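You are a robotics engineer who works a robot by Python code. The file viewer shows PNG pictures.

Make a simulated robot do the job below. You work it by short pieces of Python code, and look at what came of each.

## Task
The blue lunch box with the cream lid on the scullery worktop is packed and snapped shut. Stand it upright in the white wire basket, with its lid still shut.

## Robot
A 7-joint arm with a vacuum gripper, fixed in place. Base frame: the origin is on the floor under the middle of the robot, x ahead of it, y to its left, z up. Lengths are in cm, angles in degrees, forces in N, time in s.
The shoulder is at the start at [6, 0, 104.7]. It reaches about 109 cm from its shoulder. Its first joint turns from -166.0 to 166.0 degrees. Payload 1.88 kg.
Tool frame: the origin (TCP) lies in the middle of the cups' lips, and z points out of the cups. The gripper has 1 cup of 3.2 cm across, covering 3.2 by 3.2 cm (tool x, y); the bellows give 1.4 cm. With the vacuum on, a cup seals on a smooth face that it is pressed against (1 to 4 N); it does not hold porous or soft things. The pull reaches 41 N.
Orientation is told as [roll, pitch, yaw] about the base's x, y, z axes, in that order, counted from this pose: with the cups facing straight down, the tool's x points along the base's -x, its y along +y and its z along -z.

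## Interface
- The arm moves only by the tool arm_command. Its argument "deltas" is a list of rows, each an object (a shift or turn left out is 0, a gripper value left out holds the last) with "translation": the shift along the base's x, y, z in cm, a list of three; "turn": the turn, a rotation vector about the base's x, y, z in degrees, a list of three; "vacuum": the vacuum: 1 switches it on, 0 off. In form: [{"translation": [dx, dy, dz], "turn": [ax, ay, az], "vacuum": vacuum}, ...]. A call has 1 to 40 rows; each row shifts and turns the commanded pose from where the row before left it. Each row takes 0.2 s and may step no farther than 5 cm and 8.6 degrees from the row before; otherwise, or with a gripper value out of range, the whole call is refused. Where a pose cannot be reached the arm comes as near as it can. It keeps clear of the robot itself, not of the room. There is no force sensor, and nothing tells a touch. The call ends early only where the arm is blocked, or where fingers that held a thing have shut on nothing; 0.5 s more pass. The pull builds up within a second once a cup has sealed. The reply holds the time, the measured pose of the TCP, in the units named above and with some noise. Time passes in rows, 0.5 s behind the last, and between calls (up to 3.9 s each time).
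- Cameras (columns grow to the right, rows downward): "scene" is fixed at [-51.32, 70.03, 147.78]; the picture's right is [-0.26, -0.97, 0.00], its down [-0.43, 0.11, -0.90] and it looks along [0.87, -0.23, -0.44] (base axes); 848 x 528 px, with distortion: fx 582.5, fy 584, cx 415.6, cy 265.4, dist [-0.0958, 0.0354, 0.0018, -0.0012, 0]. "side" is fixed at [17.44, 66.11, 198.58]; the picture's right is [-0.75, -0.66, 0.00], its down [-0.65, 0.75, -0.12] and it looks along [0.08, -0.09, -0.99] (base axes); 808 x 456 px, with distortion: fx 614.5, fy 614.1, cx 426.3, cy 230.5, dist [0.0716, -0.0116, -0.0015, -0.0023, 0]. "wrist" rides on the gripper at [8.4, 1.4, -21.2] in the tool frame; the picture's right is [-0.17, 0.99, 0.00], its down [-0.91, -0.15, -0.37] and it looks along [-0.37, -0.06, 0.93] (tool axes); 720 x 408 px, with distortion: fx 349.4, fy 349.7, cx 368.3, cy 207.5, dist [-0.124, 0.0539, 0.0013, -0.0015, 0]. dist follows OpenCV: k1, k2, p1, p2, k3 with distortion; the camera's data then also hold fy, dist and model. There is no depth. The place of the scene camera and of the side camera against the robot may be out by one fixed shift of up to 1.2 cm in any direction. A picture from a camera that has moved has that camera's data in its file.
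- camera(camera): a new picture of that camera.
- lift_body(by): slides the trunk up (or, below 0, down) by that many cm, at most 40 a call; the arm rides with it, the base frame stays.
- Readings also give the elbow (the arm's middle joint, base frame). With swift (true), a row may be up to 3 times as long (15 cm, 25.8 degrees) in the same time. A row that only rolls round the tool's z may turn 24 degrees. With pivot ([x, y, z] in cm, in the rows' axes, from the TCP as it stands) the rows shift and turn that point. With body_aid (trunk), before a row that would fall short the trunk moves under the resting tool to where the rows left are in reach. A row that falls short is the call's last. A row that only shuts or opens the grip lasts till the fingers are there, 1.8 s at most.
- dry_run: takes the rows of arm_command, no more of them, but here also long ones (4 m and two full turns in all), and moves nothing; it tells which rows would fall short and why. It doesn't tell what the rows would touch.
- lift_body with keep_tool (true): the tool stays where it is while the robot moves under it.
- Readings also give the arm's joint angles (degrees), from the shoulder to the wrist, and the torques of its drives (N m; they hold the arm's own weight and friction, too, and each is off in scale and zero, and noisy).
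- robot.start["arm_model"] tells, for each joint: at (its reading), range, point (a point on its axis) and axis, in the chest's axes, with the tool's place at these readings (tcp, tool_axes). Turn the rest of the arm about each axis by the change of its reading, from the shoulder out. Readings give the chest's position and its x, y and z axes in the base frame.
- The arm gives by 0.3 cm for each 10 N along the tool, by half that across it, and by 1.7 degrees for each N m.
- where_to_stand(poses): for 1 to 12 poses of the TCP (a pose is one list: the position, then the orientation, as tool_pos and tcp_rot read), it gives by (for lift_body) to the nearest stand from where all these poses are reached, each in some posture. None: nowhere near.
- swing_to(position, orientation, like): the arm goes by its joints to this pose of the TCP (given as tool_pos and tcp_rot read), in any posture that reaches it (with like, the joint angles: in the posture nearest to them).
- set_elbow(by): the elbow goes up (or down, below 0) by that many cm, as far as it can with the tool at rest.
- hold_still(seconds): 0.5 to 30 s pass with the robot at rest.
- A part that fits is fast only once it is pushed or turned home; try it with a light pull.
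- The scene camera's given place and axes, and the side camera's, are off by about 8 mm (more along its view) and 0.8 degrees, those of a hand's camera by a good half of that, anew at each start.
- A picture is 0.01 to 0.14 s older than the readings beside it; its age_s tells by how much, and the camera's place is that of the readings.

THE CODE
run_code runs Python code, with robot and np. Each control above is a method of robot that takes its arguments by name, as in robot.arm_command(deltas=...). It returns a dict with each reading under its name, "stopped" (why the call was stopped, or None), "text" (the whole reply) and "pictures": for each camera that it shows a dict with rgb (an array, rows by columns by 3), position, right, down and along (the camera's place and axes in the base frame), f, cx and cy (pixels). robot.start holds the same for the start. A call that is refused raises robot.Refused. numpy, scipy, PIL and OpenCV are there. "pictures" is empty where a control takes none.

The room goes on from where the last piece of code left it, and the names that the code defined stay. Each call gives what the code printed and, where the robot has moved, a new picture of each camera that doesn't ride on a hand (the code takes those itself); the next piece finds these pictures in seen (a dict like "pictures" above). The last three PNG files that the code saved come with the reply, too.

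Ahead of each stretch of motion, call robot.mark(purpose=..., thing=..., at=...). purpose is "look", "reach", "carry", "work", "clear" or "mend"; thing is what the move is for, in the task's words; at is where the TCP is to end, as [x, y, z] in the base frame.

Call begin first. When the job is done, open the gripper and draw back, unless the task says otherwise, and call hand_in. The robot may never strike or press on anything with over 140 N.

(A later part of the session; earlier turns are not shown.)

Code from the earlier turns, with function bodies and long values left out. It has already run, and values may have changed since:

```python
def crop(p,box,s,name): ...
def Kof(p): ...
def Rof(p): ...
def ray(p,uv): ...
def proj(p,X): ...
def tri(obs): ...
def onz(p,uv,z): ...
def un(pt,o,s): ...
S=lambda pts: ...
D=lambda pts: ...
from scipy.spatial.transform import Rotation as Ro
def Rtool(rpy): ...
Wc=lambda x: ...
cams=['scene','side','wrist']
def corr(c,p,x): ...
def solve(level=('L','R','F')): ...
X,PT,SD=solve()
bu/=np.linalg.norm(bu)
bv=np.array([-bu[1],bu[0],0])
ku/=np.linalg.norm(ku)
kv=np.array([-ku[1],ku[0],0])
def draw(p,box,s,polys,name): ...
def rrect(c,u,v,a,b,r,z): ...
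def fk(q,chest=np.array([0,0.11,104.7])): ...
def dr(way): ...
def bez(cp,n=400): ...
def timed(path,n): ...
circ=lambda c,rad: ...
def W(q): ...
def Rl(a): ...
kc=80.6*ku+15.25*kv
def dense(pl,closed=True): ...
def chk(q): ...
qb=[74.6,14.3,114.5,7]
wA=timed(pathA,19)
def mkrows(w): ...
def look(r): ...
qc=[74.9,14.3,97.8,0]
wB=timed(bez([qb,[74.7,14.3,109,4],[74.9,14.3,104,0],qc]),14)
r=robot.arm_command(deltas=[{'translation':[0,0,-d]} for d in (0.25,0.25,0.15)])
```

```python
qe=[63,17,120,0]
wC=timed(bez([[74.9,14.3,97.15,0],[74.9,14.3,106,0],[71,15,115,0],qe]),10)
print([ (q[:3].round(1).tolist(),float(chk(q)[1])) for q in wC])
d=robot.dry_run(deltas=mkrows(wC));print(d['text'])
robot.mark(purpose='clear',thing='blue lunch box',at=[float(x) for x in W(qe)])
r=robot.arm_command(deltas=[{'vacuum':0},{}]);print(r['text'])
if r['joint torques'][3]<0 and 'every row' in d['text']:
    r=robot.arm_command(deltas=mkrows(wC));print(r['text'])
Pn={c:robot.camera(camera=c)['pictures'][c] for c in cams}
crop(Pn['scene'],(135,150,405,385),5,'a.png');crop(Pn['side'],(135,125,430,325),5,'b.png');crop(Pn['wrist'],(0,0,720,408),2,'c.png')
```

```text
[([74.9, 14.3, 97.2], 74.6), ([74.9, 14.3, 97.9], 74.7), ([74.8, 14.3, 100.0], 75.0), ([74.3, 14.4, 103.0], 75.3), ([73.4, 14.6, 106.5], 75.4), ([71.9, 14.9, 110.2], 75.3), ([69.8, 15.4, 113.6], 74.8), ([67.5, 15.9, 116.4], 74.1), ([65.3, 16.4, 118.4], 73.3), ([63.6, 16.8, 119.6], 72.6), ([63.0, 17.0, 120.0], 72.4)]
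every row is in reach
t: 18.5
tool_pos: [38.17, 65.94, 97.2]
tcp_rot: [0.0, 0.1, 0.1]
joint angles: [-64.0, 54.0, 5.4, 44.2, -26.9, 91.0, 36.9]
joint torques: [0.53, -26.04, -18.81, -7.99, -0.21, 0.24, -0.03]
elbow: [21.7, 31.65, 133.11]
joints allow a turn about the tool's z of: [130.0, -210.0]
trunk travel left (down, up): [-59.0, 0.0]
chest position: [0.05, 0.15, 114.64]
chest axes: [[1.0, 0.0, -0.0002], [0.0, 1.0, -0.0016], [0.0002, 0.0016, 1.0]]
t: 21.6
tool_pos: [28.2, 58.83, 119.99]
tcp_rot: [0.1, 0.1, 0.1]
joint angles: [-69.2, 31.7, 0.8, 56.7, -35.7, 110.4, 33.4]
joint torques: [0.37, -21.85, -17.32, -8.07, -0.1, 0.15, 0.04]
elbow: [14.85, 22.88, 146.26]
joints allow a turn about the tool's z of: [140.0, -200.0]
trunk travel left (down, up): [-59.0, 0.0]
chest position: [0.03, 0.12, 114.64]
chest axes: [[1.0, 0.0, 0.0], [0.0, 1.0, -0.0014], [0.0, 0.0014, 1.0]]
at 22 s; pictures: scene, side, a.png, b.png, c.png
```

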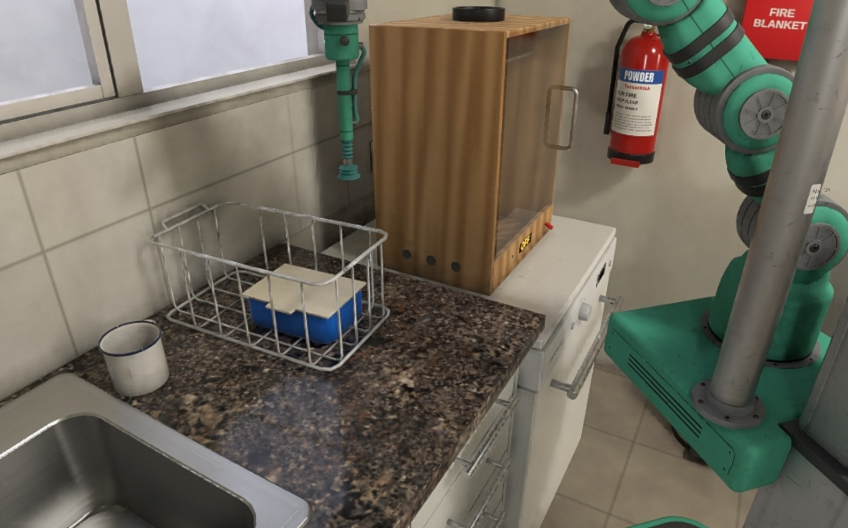

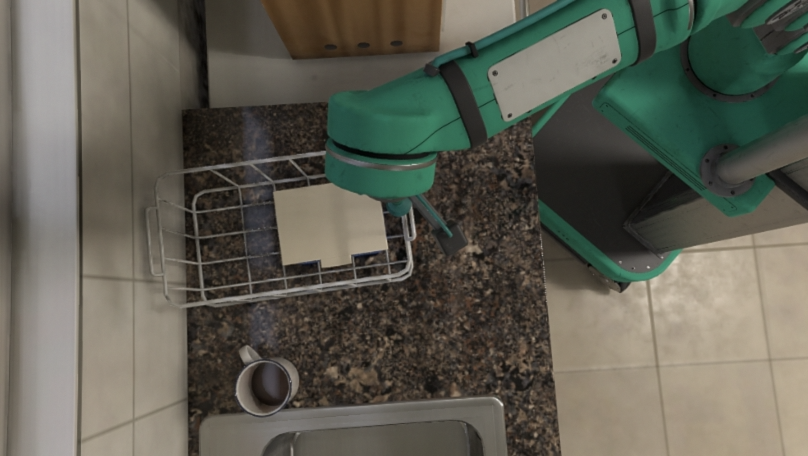

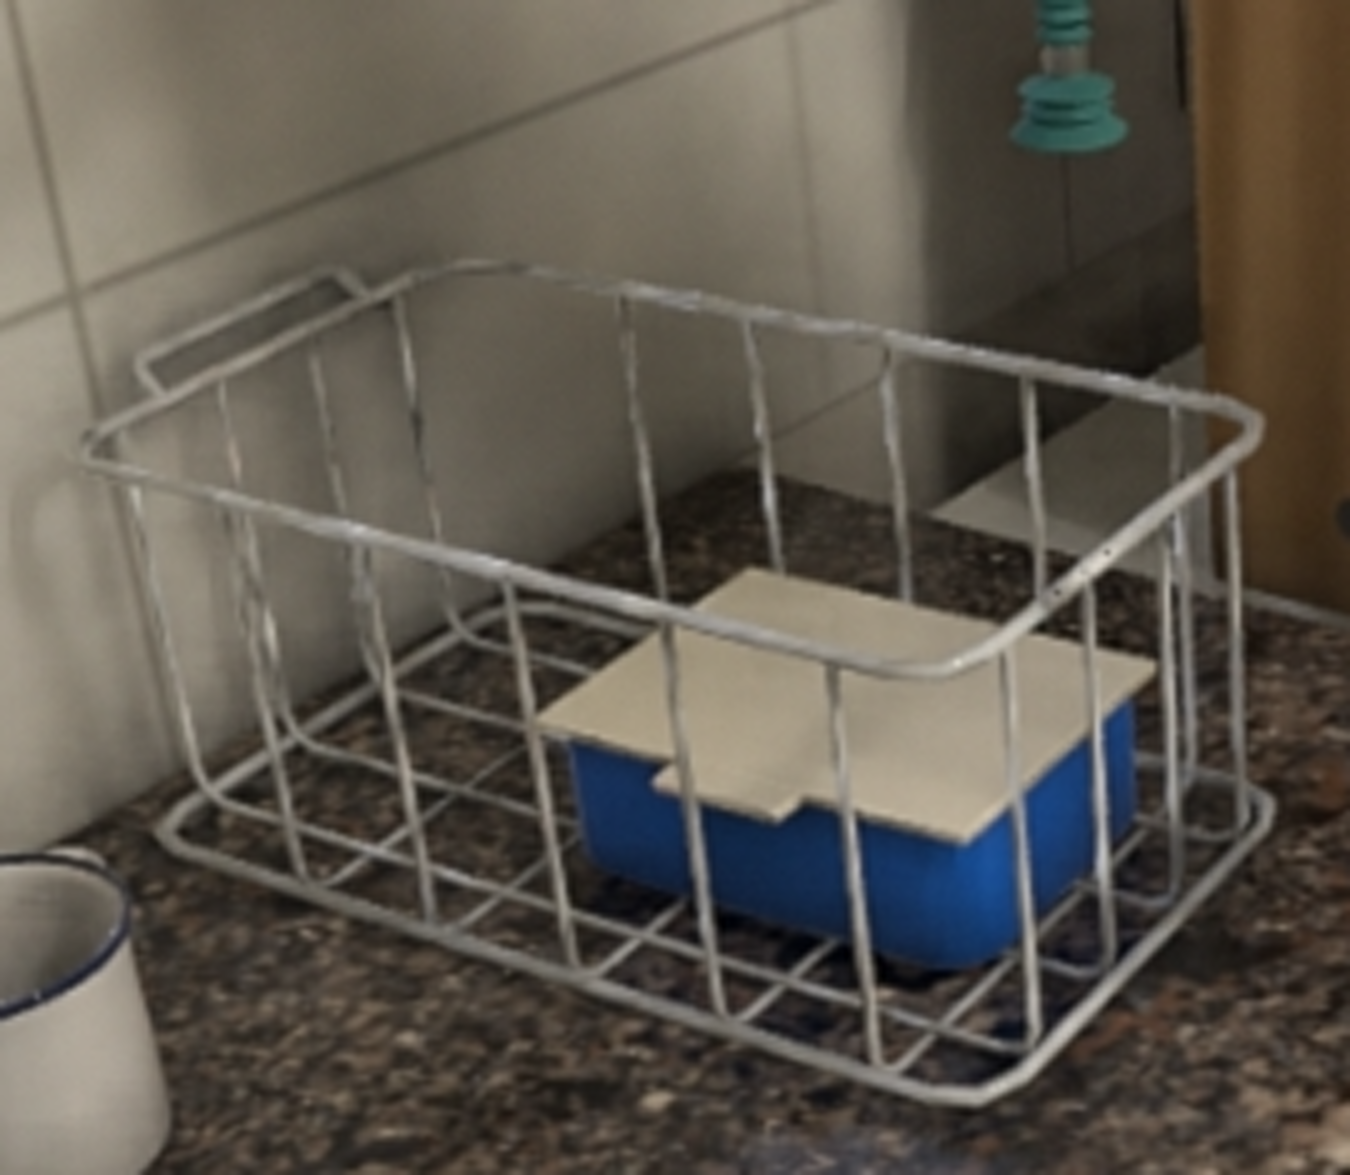

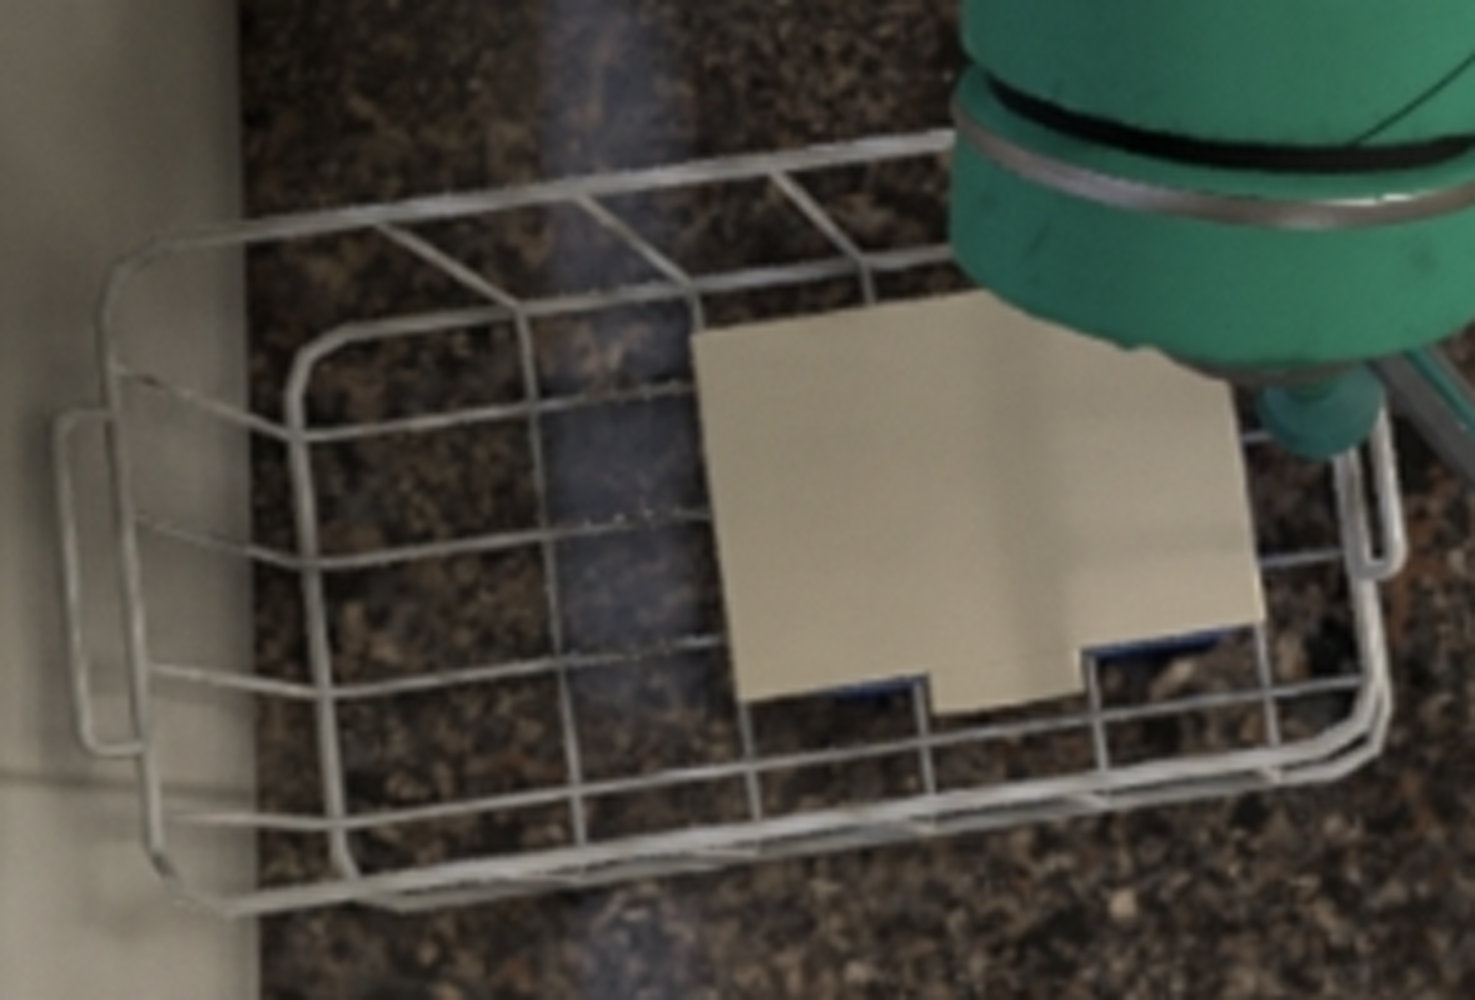

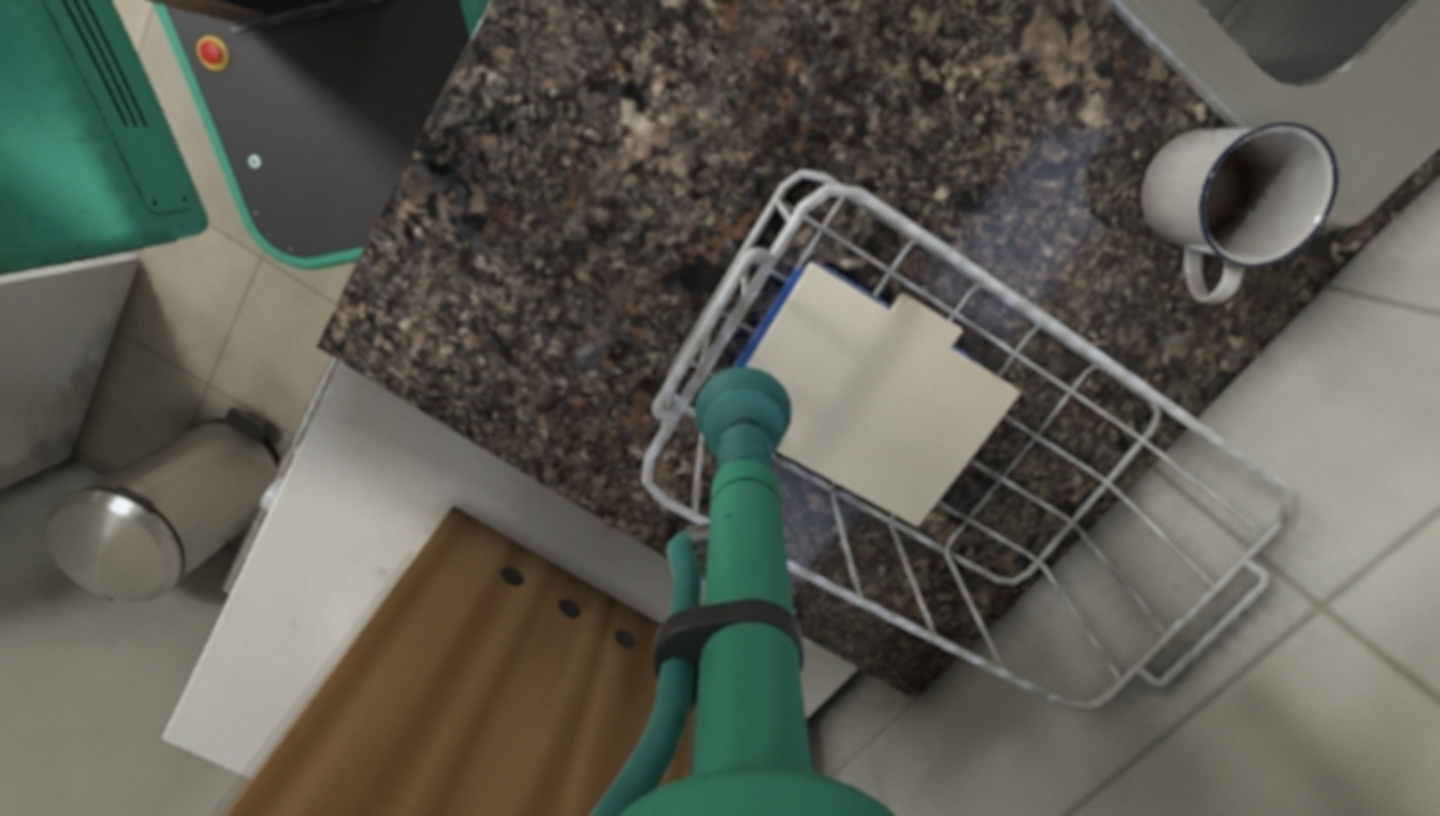

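Request:
hand_in()

```text
Handed in.
```

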